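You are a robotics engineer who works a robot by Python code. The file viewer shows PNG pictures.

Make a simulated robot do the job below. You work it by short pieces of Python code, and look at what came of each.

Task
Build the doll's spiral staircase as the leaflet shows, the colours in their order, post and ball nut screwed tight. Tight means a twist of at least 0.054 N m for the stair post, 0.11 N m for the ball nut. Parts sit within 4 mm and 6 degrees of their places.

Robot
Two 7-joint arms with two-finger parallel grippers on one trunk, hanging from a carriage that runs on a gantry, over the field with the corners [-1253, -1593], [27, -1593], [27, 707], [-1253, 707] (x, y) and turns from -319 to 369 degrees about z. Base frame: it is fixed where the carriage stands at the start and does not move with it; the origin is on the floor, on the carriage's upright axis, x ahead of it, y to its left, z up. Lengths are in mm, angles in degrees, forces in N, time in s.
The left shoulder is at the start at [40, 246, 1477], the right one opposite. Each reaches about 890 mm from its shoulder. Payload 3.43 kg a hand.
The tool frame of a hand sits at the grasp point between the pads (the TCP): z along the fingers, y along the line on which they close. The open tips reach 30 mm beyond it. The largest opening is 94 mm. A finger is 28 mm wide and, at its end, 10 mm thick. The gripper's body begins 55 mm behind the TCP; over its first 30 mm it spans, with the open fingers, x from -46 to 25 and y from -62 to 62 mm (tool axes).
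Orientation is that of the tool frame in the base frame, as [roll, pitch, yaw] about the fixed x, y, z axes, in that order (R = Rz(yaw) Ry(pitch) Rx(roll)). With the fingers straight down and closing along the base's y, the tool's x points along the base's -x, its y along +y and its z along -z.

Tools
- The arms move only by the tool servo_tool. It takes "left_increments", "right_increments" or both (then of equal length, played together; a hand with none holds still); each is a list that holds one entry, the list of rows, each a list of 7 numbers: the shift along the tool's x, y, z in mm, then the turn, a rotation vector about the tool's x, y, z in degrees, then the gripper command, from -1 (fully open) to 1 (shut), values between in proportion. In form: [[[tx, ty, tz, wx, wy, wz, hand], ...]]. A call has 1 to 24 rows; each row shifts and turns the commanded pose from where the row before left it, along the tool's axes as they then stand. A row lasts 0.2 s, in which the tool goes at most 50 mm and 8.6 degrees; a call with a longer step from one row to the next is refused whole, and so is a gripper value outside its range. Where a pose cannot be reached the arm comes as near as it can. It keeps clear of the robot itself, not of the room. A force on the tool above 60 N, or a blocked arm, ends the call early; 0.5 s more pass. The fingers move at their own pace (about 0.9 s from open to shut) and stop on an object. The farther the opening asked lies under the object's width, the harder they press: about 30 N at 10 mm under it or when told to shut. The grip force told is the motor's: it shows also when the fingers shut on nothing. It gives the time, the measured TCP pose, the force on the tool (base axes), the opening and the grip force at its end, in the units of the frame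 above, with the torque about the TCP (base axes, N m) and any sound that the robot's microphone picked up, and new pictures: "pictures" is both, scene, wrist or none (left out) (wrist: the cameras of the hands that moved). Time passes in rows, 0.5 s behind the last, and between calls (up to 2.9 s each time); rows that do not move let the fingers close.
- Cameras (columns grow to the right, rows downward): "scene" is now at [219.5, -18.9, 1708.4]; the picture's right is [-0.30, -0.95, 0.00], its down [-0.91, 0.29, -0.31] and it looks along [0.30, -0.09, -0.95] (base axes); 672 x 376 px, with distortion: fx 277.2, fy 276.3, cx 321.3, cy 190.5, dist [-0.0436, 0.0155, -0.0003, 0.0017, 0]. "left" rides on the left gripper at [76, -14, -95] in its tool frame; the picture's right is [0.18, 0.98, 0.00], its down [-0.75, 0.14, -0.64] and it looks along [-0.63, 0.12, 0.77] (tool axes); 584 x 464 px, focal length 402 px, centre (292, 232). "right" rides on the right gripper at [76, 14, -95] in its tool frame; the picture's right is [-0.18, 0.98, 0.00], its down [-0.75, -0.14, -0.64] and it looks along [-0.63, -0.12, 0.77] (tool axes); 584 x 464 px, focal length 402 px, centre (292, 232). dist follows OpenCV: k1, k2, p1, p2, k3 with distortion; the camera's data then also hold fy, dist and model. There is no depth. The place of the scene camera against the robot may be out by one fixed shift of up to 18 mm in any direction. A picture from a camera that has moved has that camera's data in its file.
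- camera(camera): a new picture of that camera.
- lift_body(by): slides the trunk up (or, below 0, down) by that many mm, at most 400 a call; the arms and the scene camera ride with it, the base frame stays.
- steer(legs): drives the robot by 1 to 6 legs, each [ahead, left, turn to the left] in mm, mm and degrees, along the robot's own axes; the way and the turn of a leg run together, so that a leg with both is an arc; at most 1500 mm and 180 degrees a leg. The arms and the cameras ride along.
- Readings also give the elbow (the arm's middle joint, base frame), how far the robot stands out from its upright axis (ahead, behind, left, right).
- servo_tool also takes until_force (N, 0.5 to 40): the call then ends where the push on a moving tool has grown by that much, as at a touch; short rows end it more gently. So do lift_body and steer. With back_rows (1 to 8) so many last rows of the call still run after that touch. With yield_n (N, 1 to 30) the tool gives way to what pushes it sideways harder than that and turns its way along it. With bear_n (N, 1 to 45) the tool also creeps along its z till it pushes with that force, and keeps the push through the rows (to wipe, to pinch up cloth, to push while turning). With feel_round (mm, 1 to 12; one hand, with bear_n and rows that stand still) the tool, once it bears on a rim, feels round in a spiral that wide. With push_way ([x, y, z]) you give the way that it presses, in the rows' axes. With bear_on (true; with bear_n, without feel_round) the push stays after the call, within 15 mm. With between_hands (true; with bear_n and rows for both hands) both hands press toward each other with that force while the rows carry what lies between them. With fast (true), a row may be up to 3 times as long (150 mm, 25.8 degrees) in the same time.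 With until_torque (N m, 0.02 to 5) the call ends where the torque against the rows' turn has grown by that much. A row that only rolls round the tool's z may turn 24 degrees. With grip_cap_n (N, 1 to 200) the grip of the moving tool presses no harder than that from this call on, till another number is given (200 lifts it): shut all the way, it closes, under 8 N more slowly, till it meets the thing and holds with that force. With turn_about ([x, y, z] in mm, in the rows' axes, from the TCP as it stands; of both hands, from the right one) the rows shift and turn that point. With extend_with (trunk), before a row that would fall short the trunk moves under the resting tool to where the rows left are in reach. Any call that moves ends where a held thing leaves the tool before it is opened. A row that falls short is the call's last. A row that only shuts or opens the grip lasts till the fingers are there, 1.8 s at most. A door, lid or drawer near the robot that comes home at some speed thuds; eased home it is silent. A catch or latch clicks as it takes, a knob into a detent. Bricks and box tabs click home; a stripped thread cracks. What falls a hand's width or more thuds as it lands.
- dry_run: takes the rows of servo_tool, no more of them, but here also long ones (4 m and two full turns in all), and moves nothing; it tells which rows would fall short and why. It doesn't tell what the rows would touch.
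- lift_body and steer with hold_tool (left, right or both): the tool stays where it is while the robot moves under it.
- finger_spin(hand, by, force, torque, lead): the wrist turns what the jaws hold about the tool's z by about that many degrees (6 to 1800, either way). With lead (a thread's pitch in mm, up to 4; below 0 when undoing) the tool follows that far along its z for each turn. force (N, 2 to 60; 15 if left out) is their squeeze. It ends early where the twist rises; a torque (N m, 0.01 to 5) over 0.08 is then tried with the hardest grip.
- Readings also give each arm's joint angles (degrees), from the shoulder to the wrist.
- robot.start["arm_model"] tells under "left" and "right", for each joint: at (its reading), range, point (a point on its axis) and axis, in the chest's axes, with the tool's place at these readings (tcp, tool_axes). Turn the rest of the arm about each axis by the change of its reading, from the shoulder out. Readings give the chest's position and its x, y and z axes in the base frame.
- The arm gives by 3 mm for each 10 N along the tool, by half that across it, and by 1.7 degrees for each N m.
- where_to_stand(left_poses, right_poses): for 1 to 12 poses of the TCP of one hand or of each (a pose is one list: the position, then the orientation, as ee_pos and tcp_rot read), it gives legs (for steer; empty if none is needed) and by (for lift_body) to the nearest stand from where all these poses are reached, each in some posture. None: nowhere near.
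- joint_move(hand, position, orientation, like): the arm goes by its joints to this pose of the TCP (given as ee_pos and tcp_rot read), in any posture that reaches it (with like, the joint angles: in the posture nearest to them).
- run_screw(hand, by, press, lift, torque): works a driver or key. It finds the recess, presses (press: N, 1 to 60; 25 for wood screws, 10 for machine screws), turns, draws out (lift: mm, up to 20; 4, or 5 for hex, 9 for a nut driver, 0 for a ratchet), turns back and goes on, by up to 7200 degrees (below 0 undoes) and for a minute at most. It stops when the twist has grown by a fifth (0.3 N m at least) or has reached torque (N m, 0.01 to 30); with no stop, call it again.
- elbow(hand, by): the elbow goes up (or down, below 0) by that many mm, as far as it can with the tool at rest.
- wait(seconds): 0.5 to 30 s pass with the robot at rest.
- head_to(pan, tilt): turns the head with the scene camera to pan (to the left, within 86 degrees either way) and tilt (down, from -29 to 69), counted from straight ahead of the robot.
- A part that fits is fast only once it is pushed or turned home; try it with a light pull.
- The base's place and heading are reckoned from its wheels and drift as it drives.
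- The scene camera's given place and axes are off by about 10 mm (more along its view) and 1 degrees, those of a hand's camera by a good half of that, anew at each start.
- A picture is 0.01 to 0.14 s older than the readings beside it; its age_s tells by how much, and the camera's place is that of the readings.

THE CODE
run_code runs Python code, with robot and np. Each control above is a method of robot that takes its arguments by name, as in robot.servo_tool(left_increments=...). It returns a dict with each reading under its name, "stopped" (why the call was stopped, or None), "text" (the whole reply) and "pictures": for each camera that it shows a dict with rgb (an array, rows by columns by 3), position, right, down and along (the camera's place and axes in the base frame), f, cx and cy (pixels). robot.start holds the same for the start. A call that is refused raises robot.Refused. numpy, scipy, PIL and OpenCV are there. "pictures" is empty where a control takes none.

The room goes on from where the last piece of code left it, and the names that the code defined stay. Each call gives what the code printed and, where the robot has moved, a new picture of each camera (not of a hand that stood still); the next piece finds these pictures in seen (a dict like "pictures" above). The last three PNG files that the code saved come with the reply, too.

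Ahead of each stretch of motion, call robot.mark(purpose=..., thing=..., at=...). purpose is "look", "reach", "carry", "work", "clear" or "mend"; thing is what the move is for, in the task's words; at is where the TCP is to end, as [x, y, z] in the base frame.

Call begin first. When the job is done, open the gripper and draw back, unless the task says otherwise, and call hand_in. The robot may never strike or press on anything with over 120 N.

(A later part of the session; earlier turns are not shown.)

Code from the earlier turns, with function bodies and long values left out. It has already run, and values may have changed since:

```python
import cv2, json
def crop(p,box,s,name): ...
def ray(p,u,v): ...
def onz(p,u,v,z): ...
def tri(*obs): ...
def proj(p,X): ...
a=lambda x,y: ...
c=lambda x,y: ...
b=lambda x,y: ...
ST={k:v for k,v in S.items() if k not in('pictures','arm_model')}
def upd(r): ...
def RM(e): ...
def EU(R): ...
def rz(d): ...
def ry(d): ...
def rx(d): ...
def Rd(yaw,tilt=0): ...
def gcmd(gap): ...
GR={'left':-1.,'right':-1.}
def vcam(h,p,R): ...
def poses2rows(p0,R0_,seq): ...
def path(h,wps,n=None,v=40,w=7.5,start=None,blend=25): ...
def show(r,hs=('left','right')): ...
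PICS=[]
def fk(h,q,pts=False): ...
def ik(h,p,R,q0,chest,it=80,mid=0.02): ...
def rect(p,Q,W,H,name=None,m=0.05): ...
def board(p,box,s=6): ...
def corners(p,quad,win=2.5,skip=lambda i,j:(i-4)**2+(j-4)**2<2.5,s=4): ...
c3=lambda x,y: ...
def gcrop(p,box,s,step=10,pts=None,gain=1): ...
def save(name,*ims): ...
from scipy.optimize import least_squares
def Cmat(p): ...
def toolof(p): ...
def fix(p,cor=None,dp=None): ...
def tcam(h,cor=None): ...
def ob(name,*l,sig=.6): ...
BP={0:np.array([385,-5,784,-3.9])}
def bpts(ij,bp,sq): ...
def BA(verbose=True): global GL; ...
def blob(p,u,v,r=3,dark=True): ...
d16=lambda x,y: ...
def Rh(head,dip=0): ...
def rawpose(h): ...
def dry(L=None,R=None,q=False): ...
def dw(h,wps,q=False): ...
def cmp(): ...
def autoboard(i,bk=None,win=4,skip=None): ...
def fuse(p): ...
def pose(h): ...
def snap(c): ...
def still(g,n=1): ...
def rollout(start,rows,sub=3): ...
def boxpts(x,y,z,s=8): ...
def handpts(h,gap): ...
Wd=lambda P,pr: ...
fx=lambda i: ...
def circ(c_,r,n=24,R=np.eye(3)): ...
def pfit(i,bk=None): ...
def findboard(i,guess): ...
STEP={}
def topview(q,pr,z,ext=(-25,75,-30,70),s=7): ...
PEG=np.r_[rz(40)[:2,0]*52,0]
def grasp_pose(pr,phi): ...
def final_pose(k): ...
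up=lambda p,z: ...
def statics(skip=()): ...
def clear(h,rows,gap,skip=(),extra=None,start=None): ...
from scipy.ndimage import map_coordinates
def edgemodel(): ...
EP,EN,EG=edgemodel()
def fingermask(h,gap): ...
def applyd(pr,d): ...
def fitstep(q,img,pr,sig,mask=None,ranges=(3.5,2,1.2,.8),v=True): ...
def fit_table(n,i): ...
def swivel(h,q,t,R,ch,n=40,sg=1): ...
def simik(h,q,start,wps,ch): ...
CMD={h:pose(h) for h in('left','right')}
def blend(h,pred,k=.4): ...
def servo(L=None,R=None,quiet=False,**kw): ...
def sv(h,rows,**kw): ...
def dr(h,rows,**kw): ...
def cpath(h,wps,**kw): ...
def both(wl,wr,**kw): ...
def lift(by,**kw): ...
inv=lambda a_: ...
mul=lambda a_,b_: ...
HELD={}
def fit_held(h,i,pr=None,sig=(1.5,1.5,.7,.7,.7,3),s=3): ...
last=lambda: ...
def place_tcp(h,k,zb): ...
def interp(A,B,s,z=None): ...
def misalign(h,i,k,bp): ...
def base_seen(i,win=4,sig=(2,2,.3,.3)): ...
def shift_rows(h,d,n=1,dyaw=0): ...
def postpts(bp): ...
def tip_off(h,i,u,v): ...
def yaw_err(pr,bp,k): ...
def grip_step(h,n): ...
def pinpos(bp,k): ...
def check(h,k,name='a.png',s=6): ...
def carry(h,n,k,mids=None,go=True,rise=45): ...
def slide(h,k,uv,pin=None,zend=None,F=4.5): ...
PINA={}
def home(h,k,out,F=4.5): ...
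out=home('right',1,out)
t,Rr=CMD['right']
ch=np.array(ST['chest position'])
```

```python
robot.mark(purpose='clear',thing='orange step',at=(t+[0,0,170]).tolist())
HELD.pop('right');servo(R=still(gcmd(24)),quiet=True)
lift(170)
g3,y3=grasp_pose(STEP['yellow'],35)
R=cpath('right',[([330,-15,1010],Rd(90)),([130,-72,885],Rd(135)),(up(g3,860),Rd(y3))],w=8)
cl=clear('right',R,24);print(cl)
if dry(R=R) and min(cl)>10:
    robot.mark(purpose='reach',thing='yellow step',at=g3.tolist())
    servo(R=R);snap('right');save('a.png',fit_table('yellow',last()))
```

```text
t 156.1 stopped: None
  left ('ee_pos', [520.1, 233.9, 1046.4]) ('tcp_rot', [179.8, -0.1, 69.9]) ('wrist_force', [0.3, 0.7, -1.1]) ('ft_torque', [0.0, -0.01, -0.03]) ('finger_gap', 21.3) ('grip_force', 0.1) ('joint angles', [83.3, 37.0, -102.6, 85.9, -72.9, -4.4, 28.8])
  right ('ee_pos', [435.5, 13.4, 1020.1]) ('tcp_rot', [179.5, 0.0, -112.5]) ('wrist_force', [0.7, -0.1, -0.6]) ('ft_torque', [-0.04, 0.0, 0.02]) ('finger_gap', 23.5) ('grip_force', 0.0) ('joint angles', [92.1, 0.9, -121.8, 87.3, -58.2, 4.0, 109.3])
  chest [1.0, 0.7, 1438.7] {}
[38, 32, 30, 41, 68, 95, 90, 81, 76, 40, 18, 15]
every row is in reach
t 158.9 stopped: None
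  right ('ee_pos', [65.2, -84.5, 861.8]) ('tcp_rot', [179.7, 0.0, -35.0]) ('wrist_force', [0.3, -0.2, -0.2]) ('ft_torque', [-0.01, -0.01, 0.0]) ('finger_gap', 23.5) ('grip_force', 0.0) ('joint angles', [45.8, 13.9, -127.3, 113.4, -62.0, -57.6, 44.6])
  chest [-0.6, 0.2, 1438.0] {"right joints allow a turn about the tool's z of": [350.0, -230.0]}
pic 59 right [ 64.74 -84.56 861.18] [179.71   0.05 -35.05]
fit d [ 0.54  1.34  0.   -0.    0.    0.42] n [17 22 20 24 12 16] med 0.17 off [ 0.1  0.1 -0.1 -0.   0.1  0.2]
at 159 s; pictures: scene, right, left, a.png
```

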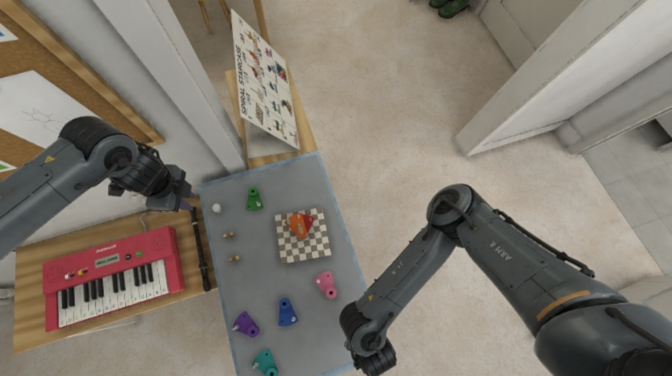

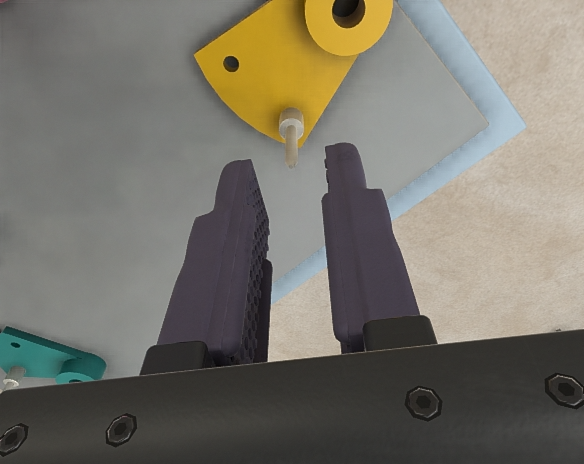

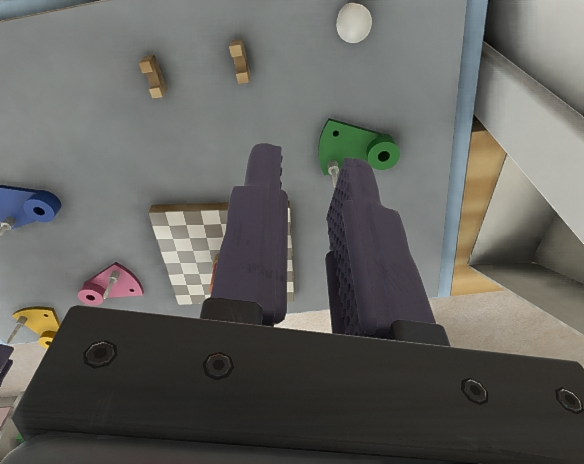

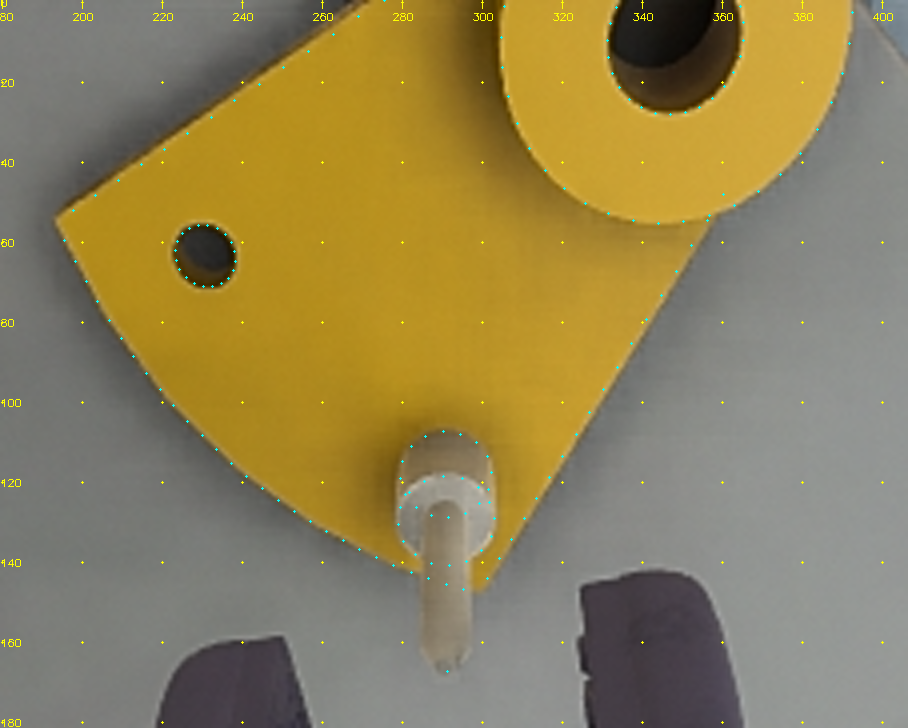

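```python
def descend_grip(h,n,phi):
    g,y=grasp_pose(STEP[n],phi);rows=cpath(h,[(up(g,845),Rd(y)),(g,Rd(y))],v=20)
    robot.mark(purpose='reach',thing=n+' step',at=g.tolist())
    if not dr(h,rows): return False
    r=sv(h,rows)
    return (not r['stopped']) and grip_step(h,n)
if descend_grip('right','yellow',35):
    tp=place_tcp('right',2,957)
    out=carry('right','yellow',2,mids=[interp(CMD['right'],tp,.62,1004)])
```

```text
every row is in reach
t 160.2 stopped: None
  right ('ee_pos', [66.4, -85.5, 804.8]) ('tcp_rot', [-179.9, 0.1, -34.6]) ('wrist_force', [-0.5, 0.0, 0.2]) ('ft_torque', [0.0, -0.02, 0.03]) ('finger_gap', 23.5) ('grip_force', 0.1) ('joint angles', [41.4, 16.5, -128.8, 103.6, -43.7, -56.6, 23.9])
  chest [-0.7, 0.1, 1437.9] {"right joints allow a turn about the tool's z of": [340.0, -220.0]}
pic 60 right [ 66.03 -84.98 804.57] [-179.91    0.12  -34.64]
fit d [-0.82 -0.23 -0.    0.    0.    0.05] n [28 32 20 10 15  2] med 0.20 off [ 0.1 -0.  -0.1 -0.2  0.1  0.1]
collar foot in tool [-1.05  0.15 30.27] hub [41.52 30.04 36.13]
t 161.2 stopped: None
  right ('ee_pos', [65.7, -84.0, 806.9]) ('tcp_rot', [-179.9, 0.1, -34.6]) ('wrist_force', [-0.3, 0.1, 0.4]) ('ft_torque', [0.01, 0.0, 0.02]) ('finger_gap', 9.7) ('grip_force', 30.1) ('joint angles', [41.3, 16.5, -128.7, 103.8, -44.0, -56.7, 24.1])
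  chest [-0.7, 0.1, 1437.9] {'left_mean force': [0.54, -0.39, 0.15], 'right_mean force': [-0.14, 0.04, -0.22], "right joints allow a turn about the tool's z of": [340.0, -220.0]}
pic 61 right [ 64.69 -84.15 806.06] [-179.88    0.18  -34.64]
fit d [-0.09 -1.02 -0.82 -0.18  0.13  0.58] n [28 31 20 13 16  6] med 0.24 off [ 0.2  0.1 -0.1 -0.   0.1  0.1]
in tool: hub [42.87 29.45 37.48] collar foot [-0.02 -0.01 31.82] axis tilt [-0.33 -0.17]
15 [70, 70, 64, 62, 68, 75, 80, 96, 88, 63, 32, 13, 12, 8, 9] [96, 98, 91, 84, 84, 94, 95, 105, 114, 91, 60, 37, 32, 29, 29]
every row is in reach
t 164.7 stopped: None
  right ('ee_pos', [408.3, 35.4, 995.2]) ('tcp_rot', [-179.7, 0.4, -72.6]) ('wrist_force', [-0.1, 0.1, 0.2]) ('ft_torque', [-0.04, -0.02, 0.0]) ('finger_gap', 9.7) ('grip_force', 30.3) ('joint angles', [79.1, 2.3, -108.9, 85.1, -69.3, -9.2, 65.6])
  chest [0.3, -0.4, 1437.9] {"right joints allow a turn about the tool's z of": [110.0, -260.0]}
pic 62 right [407.56  35.28 995.15] [-179.7     0.46  -72.67]
fit d [ 0.09  0.08 -0.27  0.26 -0.14 -0.05] n [28 29 20 14 18  6] med 0.28 off [ 0.1 -0.  -0.1 -0.   0.1  0.3]
in tool: hub [42.69 29.41 38.  ] collar foot [-0.15 -0.08 32.09] axis tilt [-0.04 -0.11]
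board 62 1 [ 0.66 -1.15]
hub bottom [392.3  -13.88 956.65] off post [-1.    0.22] hole off peg [-1.12  0.4 ] tilt [-0.06 -0.45]
t 166.0 stopped: None
  right ('ee_pos', [409.8, 34.6, 979.0]) ('tcp_rot', [-180.0, 0.1, -73.2]) ('wrist_force', [-0.6, 0.6, 0.3]) ('ft_torque', [0.0, 0.02, -0.01]) ('finger_gap', 9.7) ('grip_force', 30.4) ('joint angles', [77.6, 1.4, -109.9, 82.3, -68.3, -9.6, 64.4])
  chest [0.3, -0.4, 1437.9] {"right joints allow a turn about the tool's z of": [110.0, -260.0]}
pic 63 right [409.8   34.63 979.1 ] [-179.99    0.1   -73.18]
fit d [ 0.05  0.01 -0.09 -0.01  0.04 -0.13] n [28 30 20 14 18  6] med 0.32 off [ 0.1  -0.   -0.1  -0.    0.15  0.3 ]
in tool: hub [42.6  29.47 38.06] collar foot [-0.17 -0.13 32.18] axis tilt [-0.06 -0.14]
board 63 1 [-0.22 -0.48]
hub bottom [393.91 -14.61 940.96] off post [ 0.61 -0.51] hole off peg [ 0.8  -0.82] tilt [ 0.14 -0.  ]
at 166 s; pictures: scene, right, b.png, a.png
```

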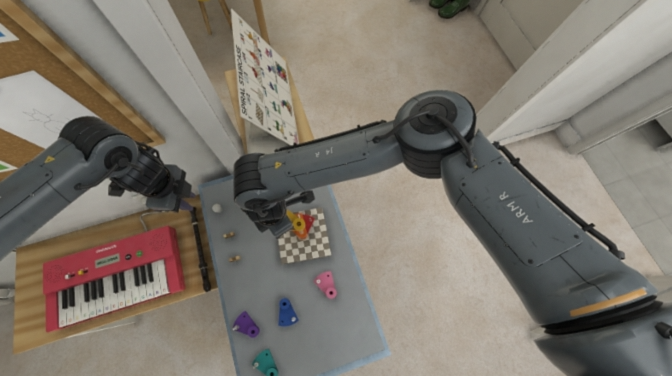

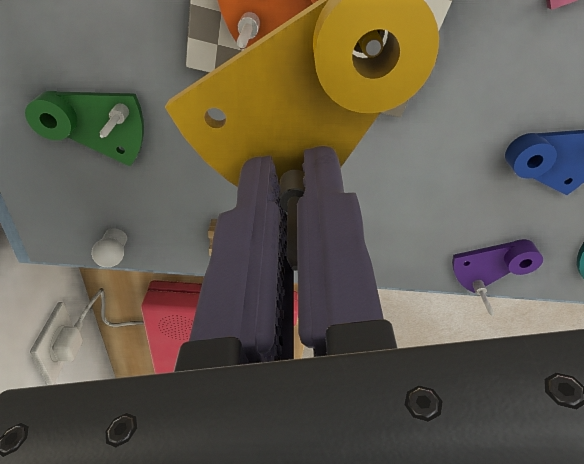

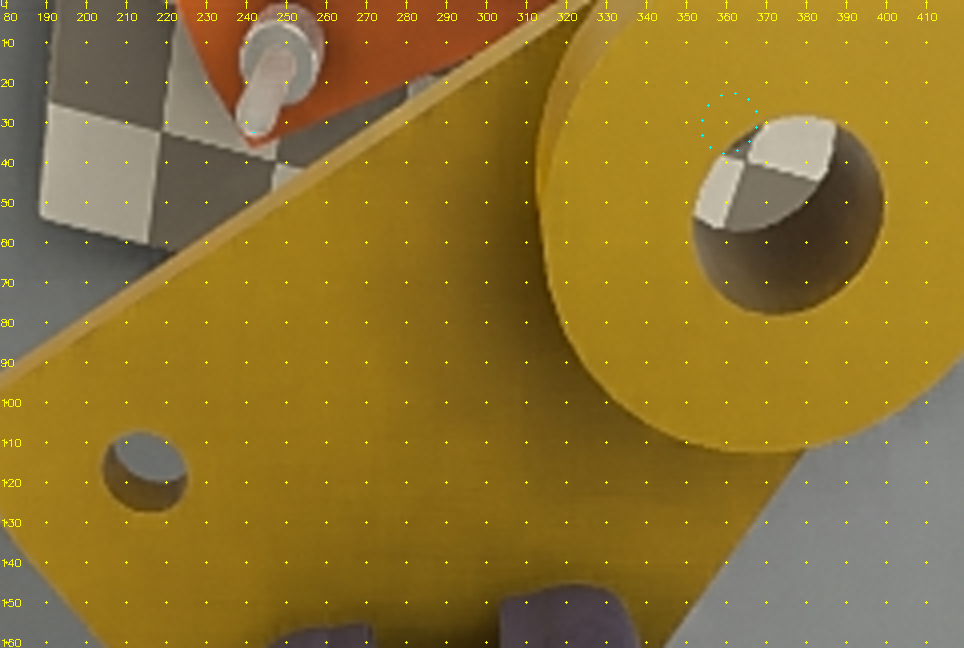

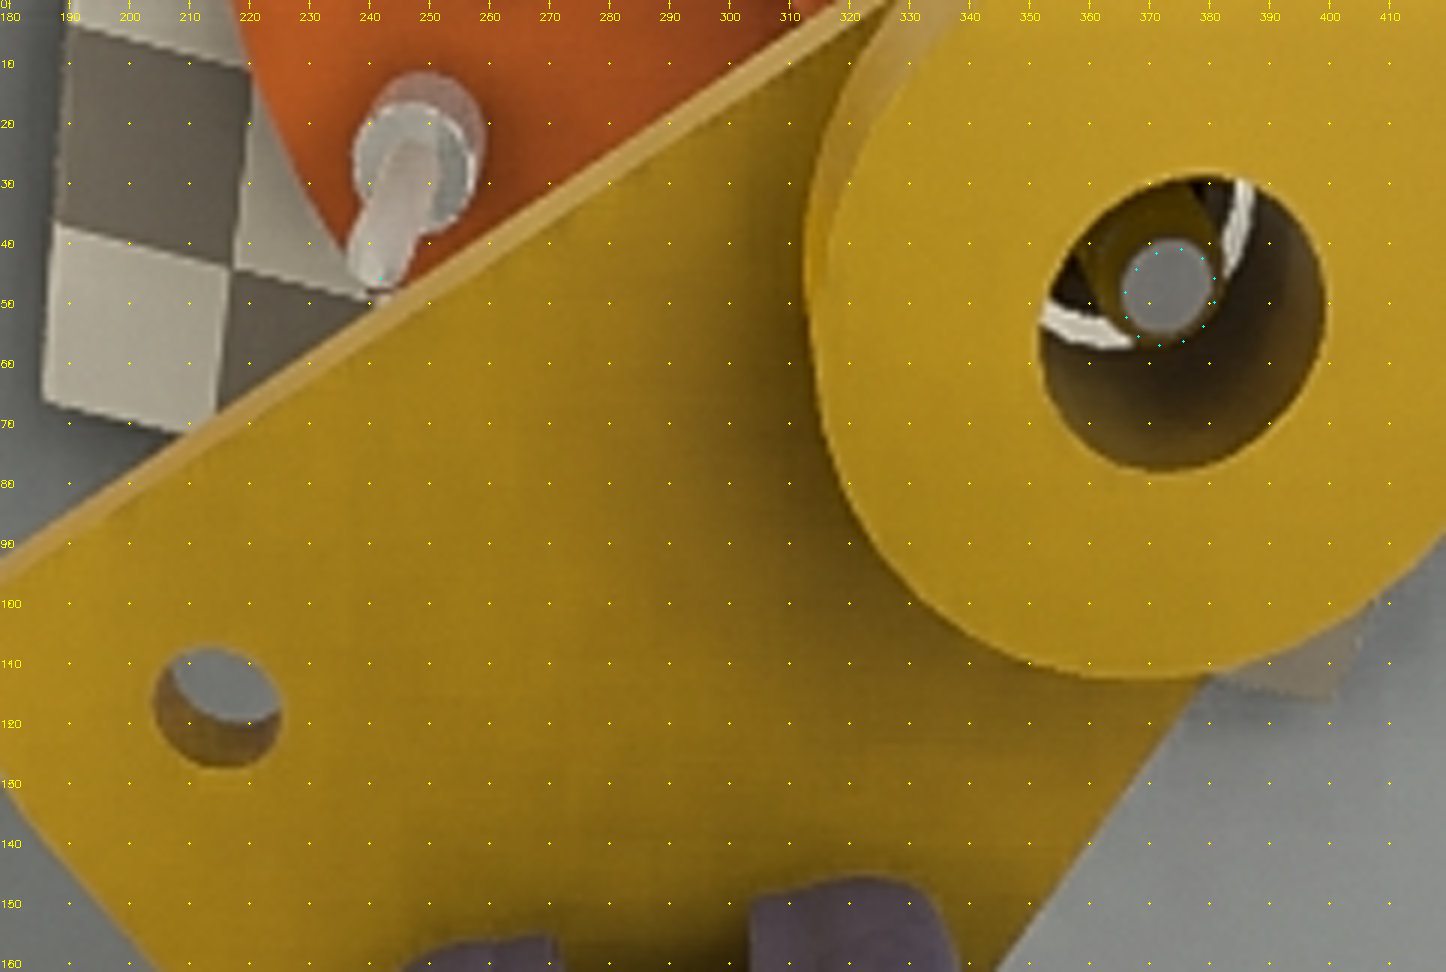

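```python
def slide_home(h,k,uv,pin=None):
    o=slide(h,k,uv,pin);bp,pr=o
    if pr[0][2]<828.3+18*k+4.5 and np.abs(pr[1][:2,2]).max()<.025 and abs(yaw_err(pr,bp,k))<3: o=home(h,k,o)
    else: print('not at the peg yet')
    return o
out=slide_home('right',2,(373,47),(241,45.3))
```

```text
tip [393.57 -14.63 952.3 ] shift [-0.36 -0.01]
pin r,angle 52.325882063342725 32.684922891744485 nominal 32.55
dyaw 0.5359256784287822
every row is in reach
t 170.0 stopped: None
  right ('ee_pos', [409.4, 35.2, 903.6]) ('tcp_rot', [-179.6, 0.2, -72.3]) ('wrist_force', [-0.5, -0.4, -0.7]) ('ft_torque', [-0.03, 0.0, -0.04]) ('finger_gap', 9.8) ('grip_force', 30.1) ('joint angles', [70.7, -2.0, -115.7, 71.4, -60.2, -11.0, 57.4])
  chest [0.2, -0.5, 1437.4] {"right joints allow a turn about the tool's z of": [260.0, -250.0]}
pic 64 right [409.77  35.08 903.31] [-179.64    0.1   -72.41]
fit d [-0.34 -0.04  0.31 -0.96  0.52 -0.69] n [16 21 20 14 11  6] med 0.25 off [ 0.1  -0.   -0.    0.05  0.1   0.15]
in tool: hub [42.59 30.35 36.83] collar foot [ 0.07  0.22 31.86] axis tilt [-1.12 -0.39]
board 64 1 [-0.3  -0.54]
hub bottom [393.91 -14.55 866.21] off post [ 0.48 -0.19] hole off peg [ 0.63 -0.44] tilt [-0.28  0.98]
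d [-0.33  0.13] dyaw 0.32481248126251216
t 173.0 stopped: stopped in row 11 (right hand): the force on the tool changed by as much as was asked; the commanded pose now lies on the row's line, as far along as the tool got
  right ('ee_pos', [408.4, 35.4, 870.0]) ('tcp_rot', [-179.6, 0.2, -72.3]) ('wrist_force', [-0.4, -0.2, 1.2]) ('ft_torque', [0.01, 0.01, 0.02]) ('finger_gap', 9.8) ('grip_force', 29.7) ('joint angles', [66.8, -3.9, -117.6, 64.9, -57.0, -10.9, 53.8])
  chest [0.3, -0.4, 1437.4] {"right joints allow a turn about the tool's z of": [250.0, -250.0], 'stopped in row 11 (right hand)': "the force on the tool changed by as much as was asked; the commanded pose now lies on the row's line, as far along as the tool got"}
pic 65 right [408.89  35.11 868.98] [-179.62    0.13  -72.41]
fit d [ 0.78 -0.75 -0.02  0.97  0.03 -1.33] n [10 22 10 13 14  6] med 0.56 off [0.5  0.15 0.2  0.4  0.6  0.6 ]
in tool: hub [42.22 30.44 37.39] collar foot [ 0.5  -0.69 31.88] axis tilt [-0.19 -0.66]
board 65 2 [ 0.17 -0.07]
base d [-0.06 -0.02 -0.    0.02] rms 0.02
hub bottom [392.84 -14.18 831.3 ] off post [-0.54  0.21] hole off peg [ 0.25 -1.08] tilt [0.25 0.14]
height left -0.9991539641118834
at 173 s; pictures: scene, right, a.png
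```

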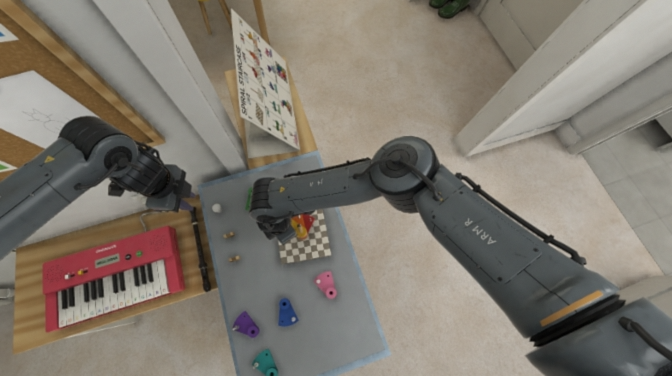

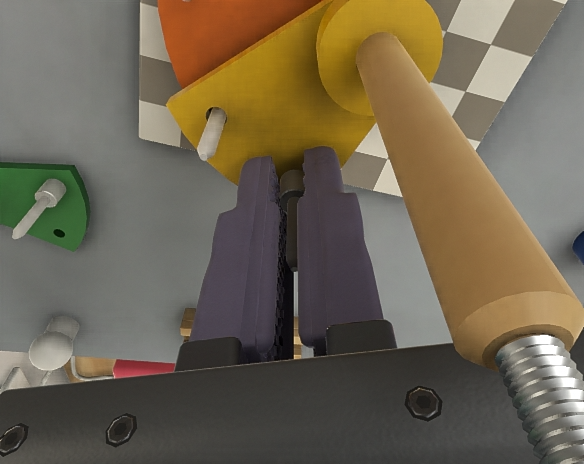

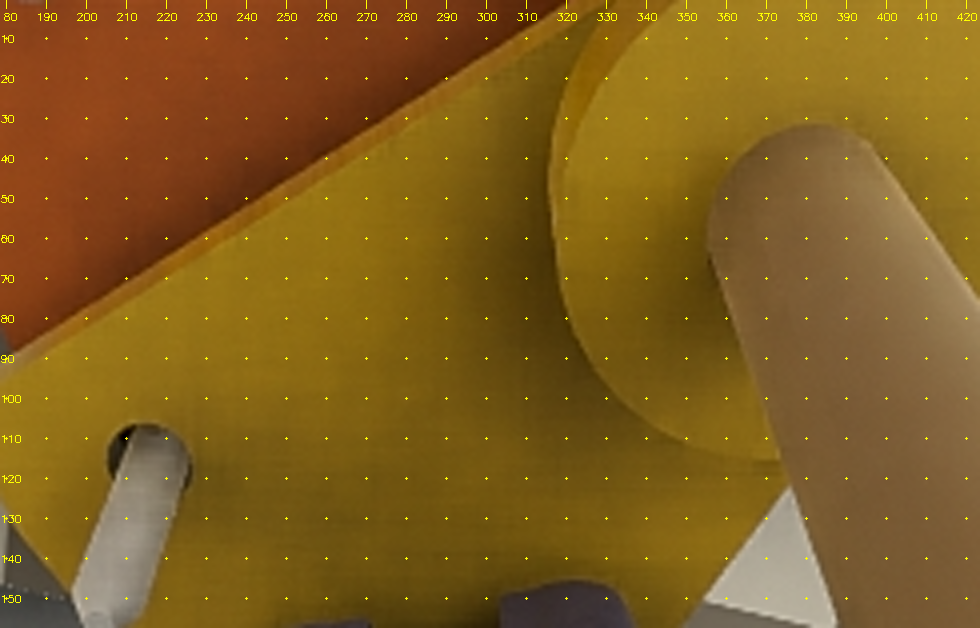

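```python
STEP['yellow']=final_pose(2);HELD.pop('right')
fit_table('green',63);fit_table('purple',63)
t,Rr=CMD['right'];gg,yg=grasp_pose(STEP['green'],25);print(gg,yg)
wr=[(t+[0,0,50],Rr,gcmd(24),25),(up(t,1000),Rd(115)),([340,-60,1000],Rd(150),gcmd(50)),([235,-170,960],Rd(191))]
wl=[([535,170,960],Rd(235),gcmd(24)),(up(gg,915),Rd(yg))]
L,R=both(wl,wr,w=8);L=still(GR['left'])+L;R=still(gcmd(24))+R
cl=clear('right',R,24);print(cl,clear('left',L,24))
if dry(L,R) and min(cl)>=4:
    robot.mark(purpose='reach',thing='green step',at=gg.tolist())
    servo(L,R);lift(-60);snap('left');save('a.png',fit_table('green',last()))
```

```text
fit d [-1.37  0.73 -0.    0.   -0.    1.33] n [28 40 20 28 13 16] med 0.08 off [ 0.05 -0.1  -0.1  -0.1  -0.   -0.  ]
fit d [-0.3   0.16 -0.   -0.   -0.    0.01] n [28 40 20 28 16  9] med 0.08 off [-0.  -0.1 -0.  -0.1 -0.  -0. ]
[535.49  95.27 805.5 ] 214.4335200386996
[0, 4, 9, 10, 22, 22, 19, 19, 19, 27, 48, 73, 100, 125, 148, 164] [210, 204, 192, 181, 170, 160, 146, 131, 118, 108, 98, 90, 83, 76, 70, 67]
every row is in reach
at 173 s; pictures: scene
```

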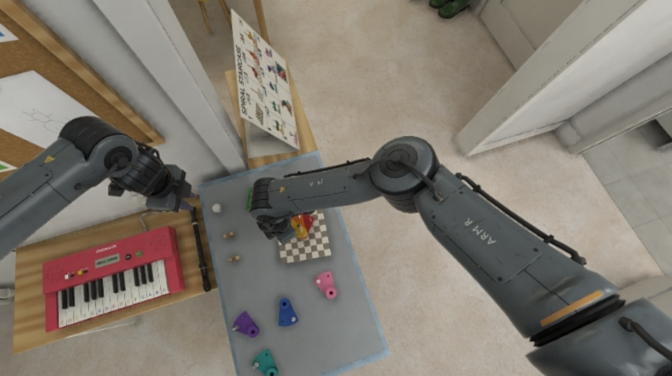

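```python
robot.mark(purpose='reach',thing='green step',at=gg.tolist())
r=servo(L,R)
if not r['stopped']:
    lift(-60);snap('left');save('a.png',fit_table('green',last()))
    gg,yg=grasp_pose(STEP['green'],25);fg,yfg=grasp_pose(final_pose(3),25)
    dw('left',[(gg,Rd(yg)),(up(gg,850),Rd(yg)),([460,70,1003],Rd(180)),(up(fg,1000),Rd(yfg)),(fg,Rd(yfg))])
```

```text
t 177.1 stopped: None
  left ('ee_pos', [534.6, 94.3, 915.0]) ('tcp_rot', [179.9, 0.0, 34.4]) ('wrist_force', [0.8, 0.0, -0.2]) ('ft_torque', [-0.01, 0.03, -0.02]) ('finger_gap', 24.8) ('grip_force', 0.0) ('joint angles', [73.0, 8.7, -112.8, 56.8, -59.7, -0.9, -4.3])
  right ('ee_pos', [236.2, -170.3, 963.2]) ('tcp_rot', [-179.9, -0.1, 11.2]) ('wrist_force', [0.0, 0.3, 0.4]) ('ft_torque', [-0.02, 0.01, 0.01]) ('finger_gap', 49.7) ('grip_force', 0.1) ('joint angles', [78.2, 34.0, -127.3, 127.8, -58.2, -33.6, -13.8])
  chest [0.4, -0.7, 1437.7] {"left joints allow a turn about the tool's z of": [190.0, -350.0], "right joints allow a turn about the tool's z of": [190.0, -160.0]}
t 178.4 stopped: None
  left ('ee_pos', [535.1, 94.7, 857.4]) ('tcp_rot', [179.9, 0.0, 34.4]) ('wrist_force', [0.2, 0.3, -0.9]) ('ft_torque', [0.02, 0.01, 0.01]) ('finger_gap', 24.8) ('grip_force', 0.2) ('joint angles', [73.2, 8.4, -113.6, 56.8, -59.3, -0.4, -3.7])
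  right ('ee_pos', [236.5, -169.0, 903.2]) ('tcp_rot', [-179.9, -0.1, 11.1]) ('wrist_force', [-0.3, -0.3, 1.3]) ('ft_torque', [-0.02, -0.01, 0.03]) ('finger_gap', 49.7) ('grip_force', 0.0) ('joint angles', [77.9, 34.0, -127.1, 127.5, -58.3, -33.7, -13.9])
  chest [0.5, 0.1, 1380.4] {}
pic 66 left [535.44  94.19 856.98] [179.88   0.04  34.52]
fit d [-0.   -0.33 -0.    0.    0.   -0.24] n [28 28 20  9 14 11] med 0.23 off [ 0.1  -0.05 -0.1  -0.    0.15  0.3 ]
every row is in reach
at 178 s; pictures: scene, right, left, a.png
```

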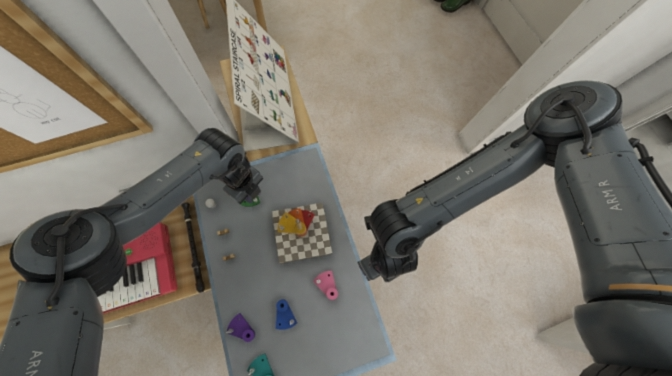

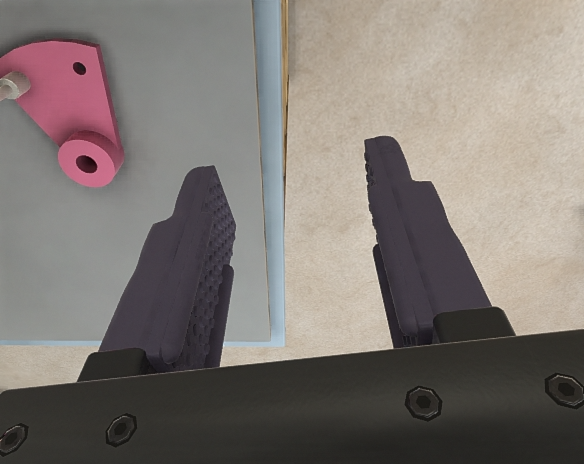

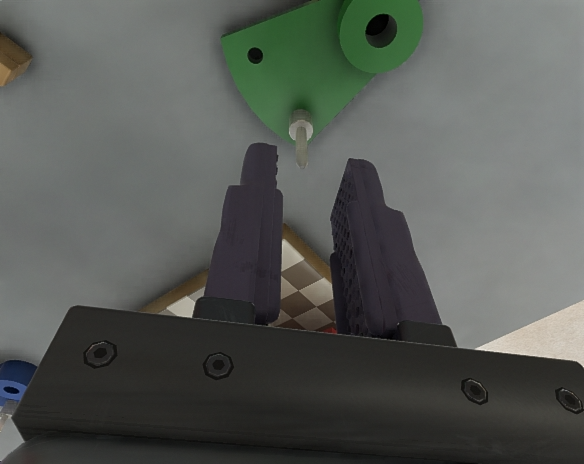

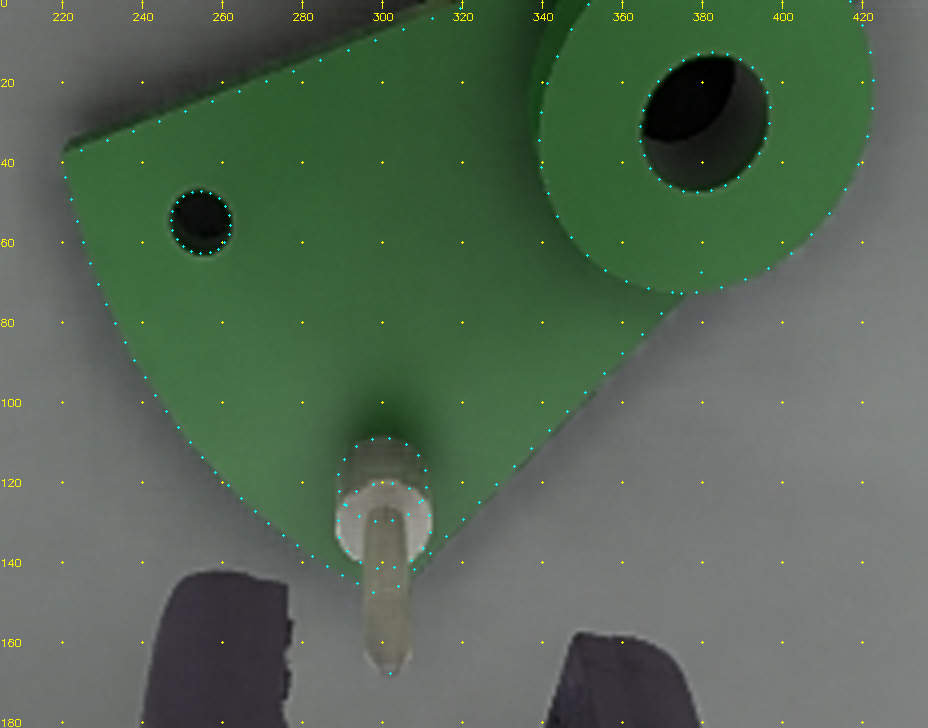

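```python
if descend_grip('left','green',25):
    out=carry('left','green',3)
```

```text
every row is in reach
t 179.6 stopped: None
  left ('ee_pos', [534.8, 94.9, 803.4]) ('tcp_rot', [179.8, 0.0, 34.0]) ('wrist_force', [-0.3, -0.2, 0.4]) ('ft_torque', [0.02, -0.01, 0.05]) ('finger_gap', 24.8) ('grip_force', 0.0) ('joint angles', [67.2, 3.0, -116.4, 43.9, -54.7, 2.4, -8.9])
  chest [0.3, 0.2, 1380.5] {"left joints allow a turn about the tool's z of": [180.0, -330.0]}
pic 67 left [535.21  94.37 804.62] [179.89   0.05  34.02]
fit d [-0.58 -0.16 -0.    0.   -0.   -0.03] n [28 39 20 10 10  2] med 0.49 off [ 0.15 -0.1  -0.   -0.5  -0.    0.05]
collar foot in tool [ 1.47 -0.33 30.32] hub [48.65 21.52 36.32]
t 180.5 stopped: None
  left ('ee_pos', [534.5, 95.4, 804.9]) ('tcp_rot', [179.8, 0.0, 34.0]) ('wrist_force', [0.6, -1.2, -0.1]) ('ft_torque', [0.01, 0.01, 0.0]) ('finger_gap', 9.4) ('grip_force', 30.1) ('joint angles', [67.2, 3.2, -116.4, 44.1, -54.7, 2.4, -9.0])
  chest [0.5, 0.1, 1380.4] {'left_mean force': [0.06, 0.15, 0.84], 'right_mean force': [0.16, -0.07, -0.04], "left joints allow a turn about the tool's z of": [180.0, -330.0]}
pic 68 left [535.34  95.29 804.94] [179.86   0.07  34.01]
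fit d [ 0.18  1.33 -0.3  -0.24 -0.16  0.13] n [28 35 20 14 11  1] med 0.16 off [ 0.1 -0.  -0.  -0.   0.1  0.5]
in tool: hub [47.46 21.77 36.6 ] collar foot [ 0.2   0.05 30.63] axis tilt [-0.2   0.36]
13 [51, 51, 56, 70, 78, 77, 82, 81, 64, 43, 22, 9, 9] [52, 53, 61, 76, 76, 79, 85, 73, 62, 52, 40, 34, 33]
every row is in reach
t 183.6 stopped: None
  left ('ee_pos', [374.9, 35.7, 993.3]) ('tcp_rot', [179.3, 0.4, -42.7]) ('wrist_force', [0.7, -0.3, -0.6]) ('ft_torque', [0.01, 0.02, -0.01]) ('finger_gap', 9.4) ('grip_force', 30.2) ('joint angles', [92.0, 13.0, -114.8, 107.6, -65.9, -4.5, -39.6])
  chest [0.5, 0.2, 1380.2] {"left joints allow a turn about the tool's z of": [150.0, -210.0]}
pic 69 left [374.53  35.1  993.22] [179.34   0.41 -42.63]
fit d [ 0.94 -1.17 -0.01 -0.05 -0.13 -1.6 ] n [28 35  7 15 12  0] med 0.22 off [ 0.05 -0.    0.4   0.1   0.15  9.  ]
in tool: hub [47.48 21.7  36.67] collar foot [ 0.86 -1.31 30.63] axis tilt [-0.2  0.5]
board 69 1 [-1.63  0.23]
hub bottom [394.3  -13.15 956.47] off post [0.86 1.21] hole off peg [2.16 0.79] tilt [ 0.26 -0.02]
t 184.9 stopped: None
  left ('ee_pos', [372.0, 34.8, 975.8]) ('tcp_rot', [179.6, 0.4, -41.5]) ('wrist_force', [-0.7, 0.6, -0.9]) ('ft_torque', [0.0, -0.01, -0.02]) ('finger_gap', 9.4) ('grip_force', 29.9) ('joint angles', [90.0, 12.2, -115.8, 106.0, -65.0, -6.2, -39.3])
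  chest [0.4, 0.1, 1380.2] {"left joints allow a turn about the tool's z of": [150.0, -210.0]}
pic 70 left [372.05  33.76 976.11] [179.53   0.4  -41.56]
fit d [ 0.01  0.07 -0.12  0.08 -0.16 -0.1 ] n [28 32  6 15 11  0] med 0.17 off [0.1  0.1  0.25 0.1  0.3  9.  ]
in tool: hub [47.35 21.77 36.95] collar foot [ 0.77 -1.3  30.75] axis tilt [-0.06  0.62]
board 70 0 None
hub bottom [392.64 -14.   939.01] off post [-0.8   0.36] hole off peg [-0.33  0.21] tilt [ 0.16 -0.34]
at 185 s; pictures: scene, left, b.png, a.png
```

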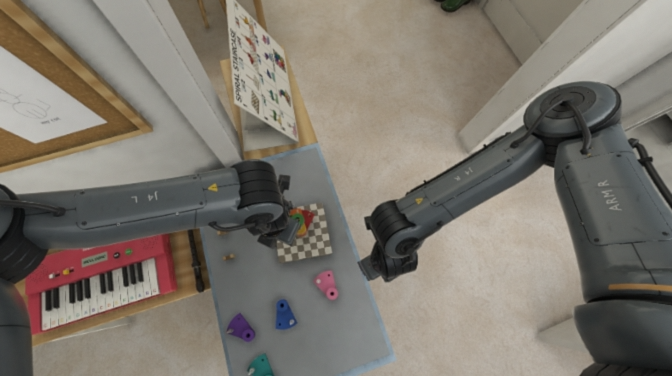

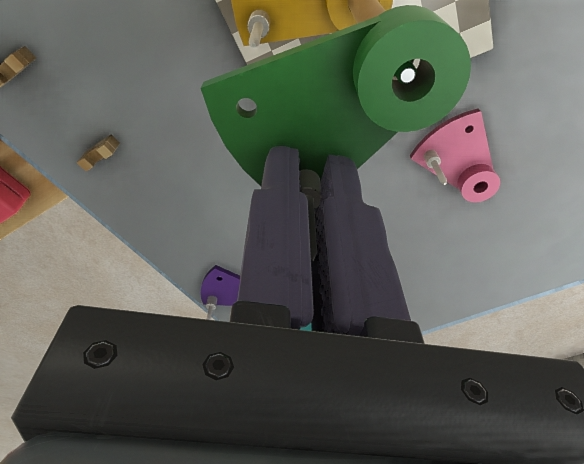

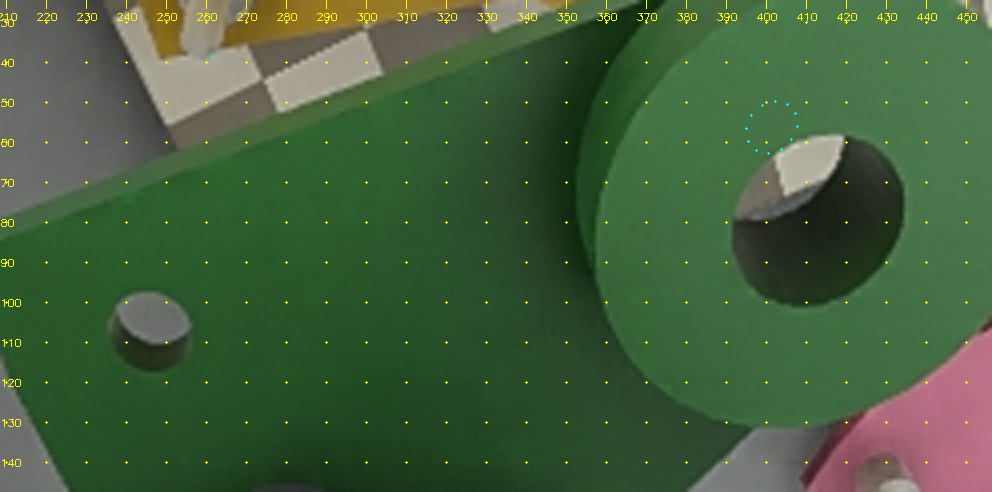

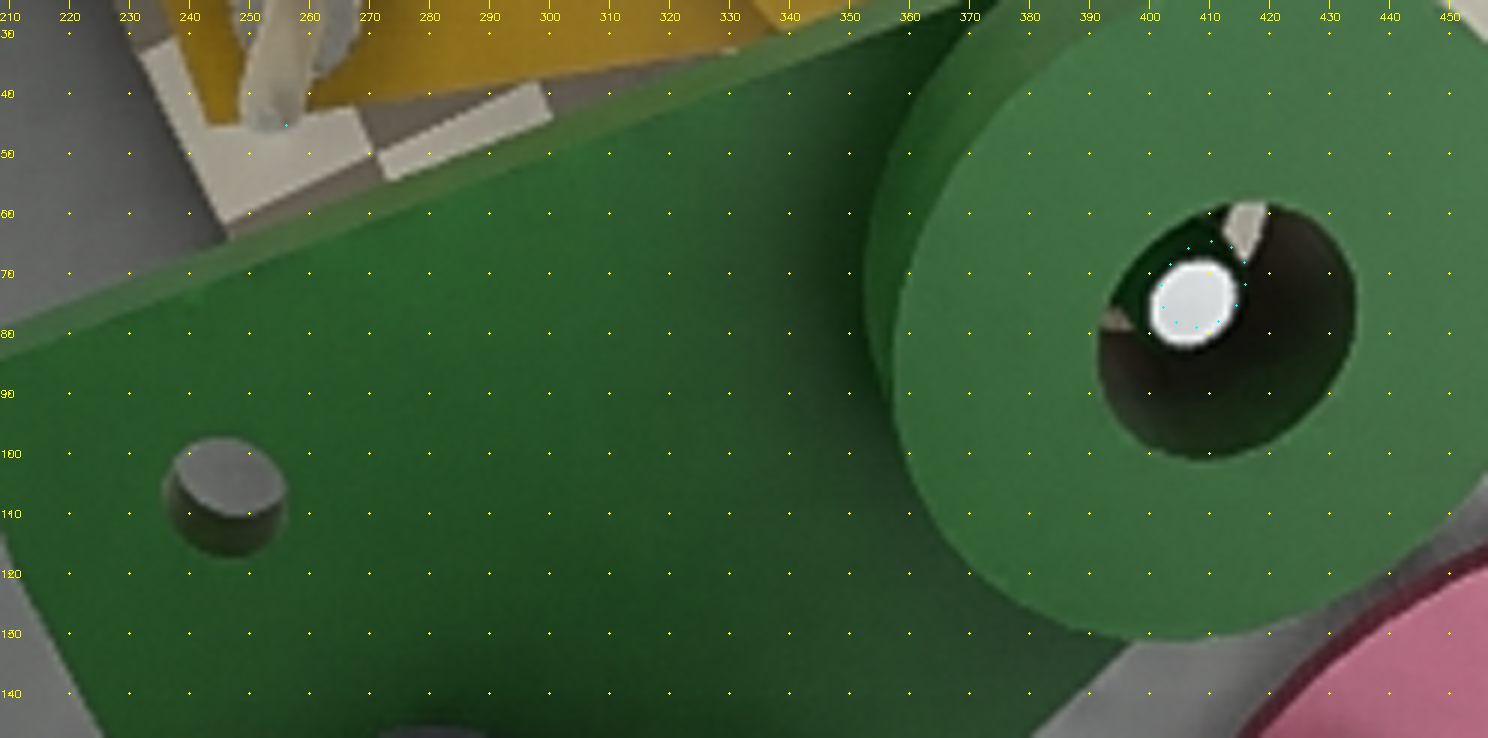

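```python
def fitstep(q,img,pr,sig,mask=None,ranges=(3.5,2,1.2,.8),v=True):
    im=cv2.GaussianBlur(img.astype(np.float32),(0,0),.6);d=np.zeros(6);H,W=im.shape[:2]
    for rg in ranges:
        cur=applyd(pr,d);ts=np.arange(-rg,rg+.01,.1)
        X=EP[:,None]+ts[None,:,None]*EN[:,None];uv=proj(q,Wd(X.reshape(-1,3),cur)).reshape(len(EP),len(ts),2)
        ok=((uv[...,0]>1)&(uv[...,0]<W-2)&(uv[...,1]>1)&(uv[...,1]<H-2)).all(1)
        m=np.zeros((H,W),np.uint8) if mask is None else mask.copy()
        for b_ in(np.vstack([circ(PEG+[0,0,z],6.5) for z in(6,18)]),np.vstack([circ(PEG+[0,0,z],3.5) for z in(18,50)])): cv2.fillConvexPoly(m,cv2.convexHull(proj(q,Wd(b_,cur)).astype(np.int32)),1)
        mh=m.copy();cv2.fillConvexPoly(mh,cv2.convexHull(proj(q,Wd(np.vstack([circ([0,0,z],17.5) for z in(6,18)]),cur)).astype(np.int32)),1)
        ui=np.clip(uv[...,0].round().astype(int),0,W-1);vi=np.clip(uv[...,1].round().astype(int),0,H-1)
        ok&=np.where(EG<2,m[vi,ui].max(1),mh[vi,ui].max(1))==0
        if rg>1: ok&=~((EG>=3)&(((q['position']-Wd(EP,cur))*(EN@cur[1].T)).sum(1)>0))
        col=np.stack([map_coordinates(im[...,k],[uv[...,1],uv[...,0]],order=3,mode='nearest') for k in range(3)],-1)
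        ref=col[:,:3].mean(1,keepdims=True)
        D=np.sqrt(np.linalg.norm(col-ref,axis=-1)+25);gr=np.gradient(D,axis=1)*np.exp(-.5*(ts/(1.2*rg))**2)
        k=gr.argmax(1);st=gr.max(1);ok&=(k>0)&(k<len(ts)-1);ok&=st>.25*np.median(st[ok])
        obs=uv[np.arange(len(EP)),k];tg=proj(q,Wd(EP+.1*np.cross(EN,[0,0,1]),cur))-proj(q,Wd(EP,cur));tg/=np.linalg.norm(tg,axis=1)[:,None];nn=tg@[[0,1],[-1,0]]
        f=lambda x:np.r_[((proj(q,Wd(EP+x[6]*EN,applyd(pr,x[:6])))-obs)*nn).sum(1)[ok]/.7,x[:6]/sig,x[6]/.15]
        s=least_squares(f,np.r_[d,0],loss='cauchy',f_scale=max(1,rg*1.2));d=s.x[:6]
    res=f(s.x)[:ok.sum()]*.7
    if v: print('fit d',d,'n',np.bincount(EG[ok],minlength=6),'med %.2f'%np.median(np.abs(res)))
    return applyd(pr,d)
fit_held('left',68);save('b.png',fit_held('left',70,s=4))
if abs(Wd(PEG+[0,0,6],HELD['left'])[1])<.5:
    out=slide_home('left',3,(407.3,75),(253.8,44))
```

```text
fit d [-0.98  1.07  0.12 -0.02  0.31  1.68] n [28 36 20 14 16  4] med 0.20
in tool: hub [47.44 21.79 36.61] collar foot [ 0.2   0.05 30.65] axis tilt [-0.2   0.34]
fit d [-0.05 -0.02 -0.04 -0.05  0.08  0.11] n [28 37 19 14 18  4] med 0.23
in tool: hub [47.54 21.74 36.56] collar foot [ 0.25  0.09 30.69] axis tilt [-0.29  0.28]
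tip [392.88 -13.59 952.3 ] shift [0.02 0.5 ]
pin r,angle 52.362375348158835 70.81704353856232 nominal 72.55
dyaw -2.9802245558785216
every row is in reach
t 186.1 stopped: stopped in row 4 (left hand): the force on the tool changed by as much as was asked; the commanded pose now lies on the row's line, as far along as the tool got
  left ('ee_pos', [374.6, 35.5, 973.3]) ('tcp_rot', [179.5, 0.6, -44.6]) ('wrist_force', [-0.2, 0.6, -0.3]) ('ft_torque', [0.03, 0.03, -0.01]) ('finger_gap', 9.4) ('grip_force', 30.2) ('joint angles', [90.0, 12.0, -116.4, 105.2, -64.5, -5.9, -42.9])
  chest [0.3, 0.2, 1380.1] {"left joints allow a turn about the tool's z of": [140.0, -220.0], 'stopped in row 4 (left hand)': "the force on the tool changed by as much as was asked; the commanded pose now lies on the row's line, as far along as the tool got"}
pic 71 left [374.79  34.79 972.73] [179.51   0.62 -44.59]
fit d [ 0.04  0.03 -0.   -0.35  0.26 -0.08] n [28 37 20 14 18  5] med 0.19
in tool: hub [47.56 21.8  36.17] collar foot [ 0.25  0.07 30.69] axis tilt [-0.72  0.2 ]
board 71 1 [-0.4   1.34]
hub bottom [392.86 -14.07 936.23] off post [-0.3  -0.09] hole off peg [ 1.3  -0.63] tilt [0.13 0.28]
not at the peg yet
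at 186 s; pictures: scene, left, b.png, a.png
```

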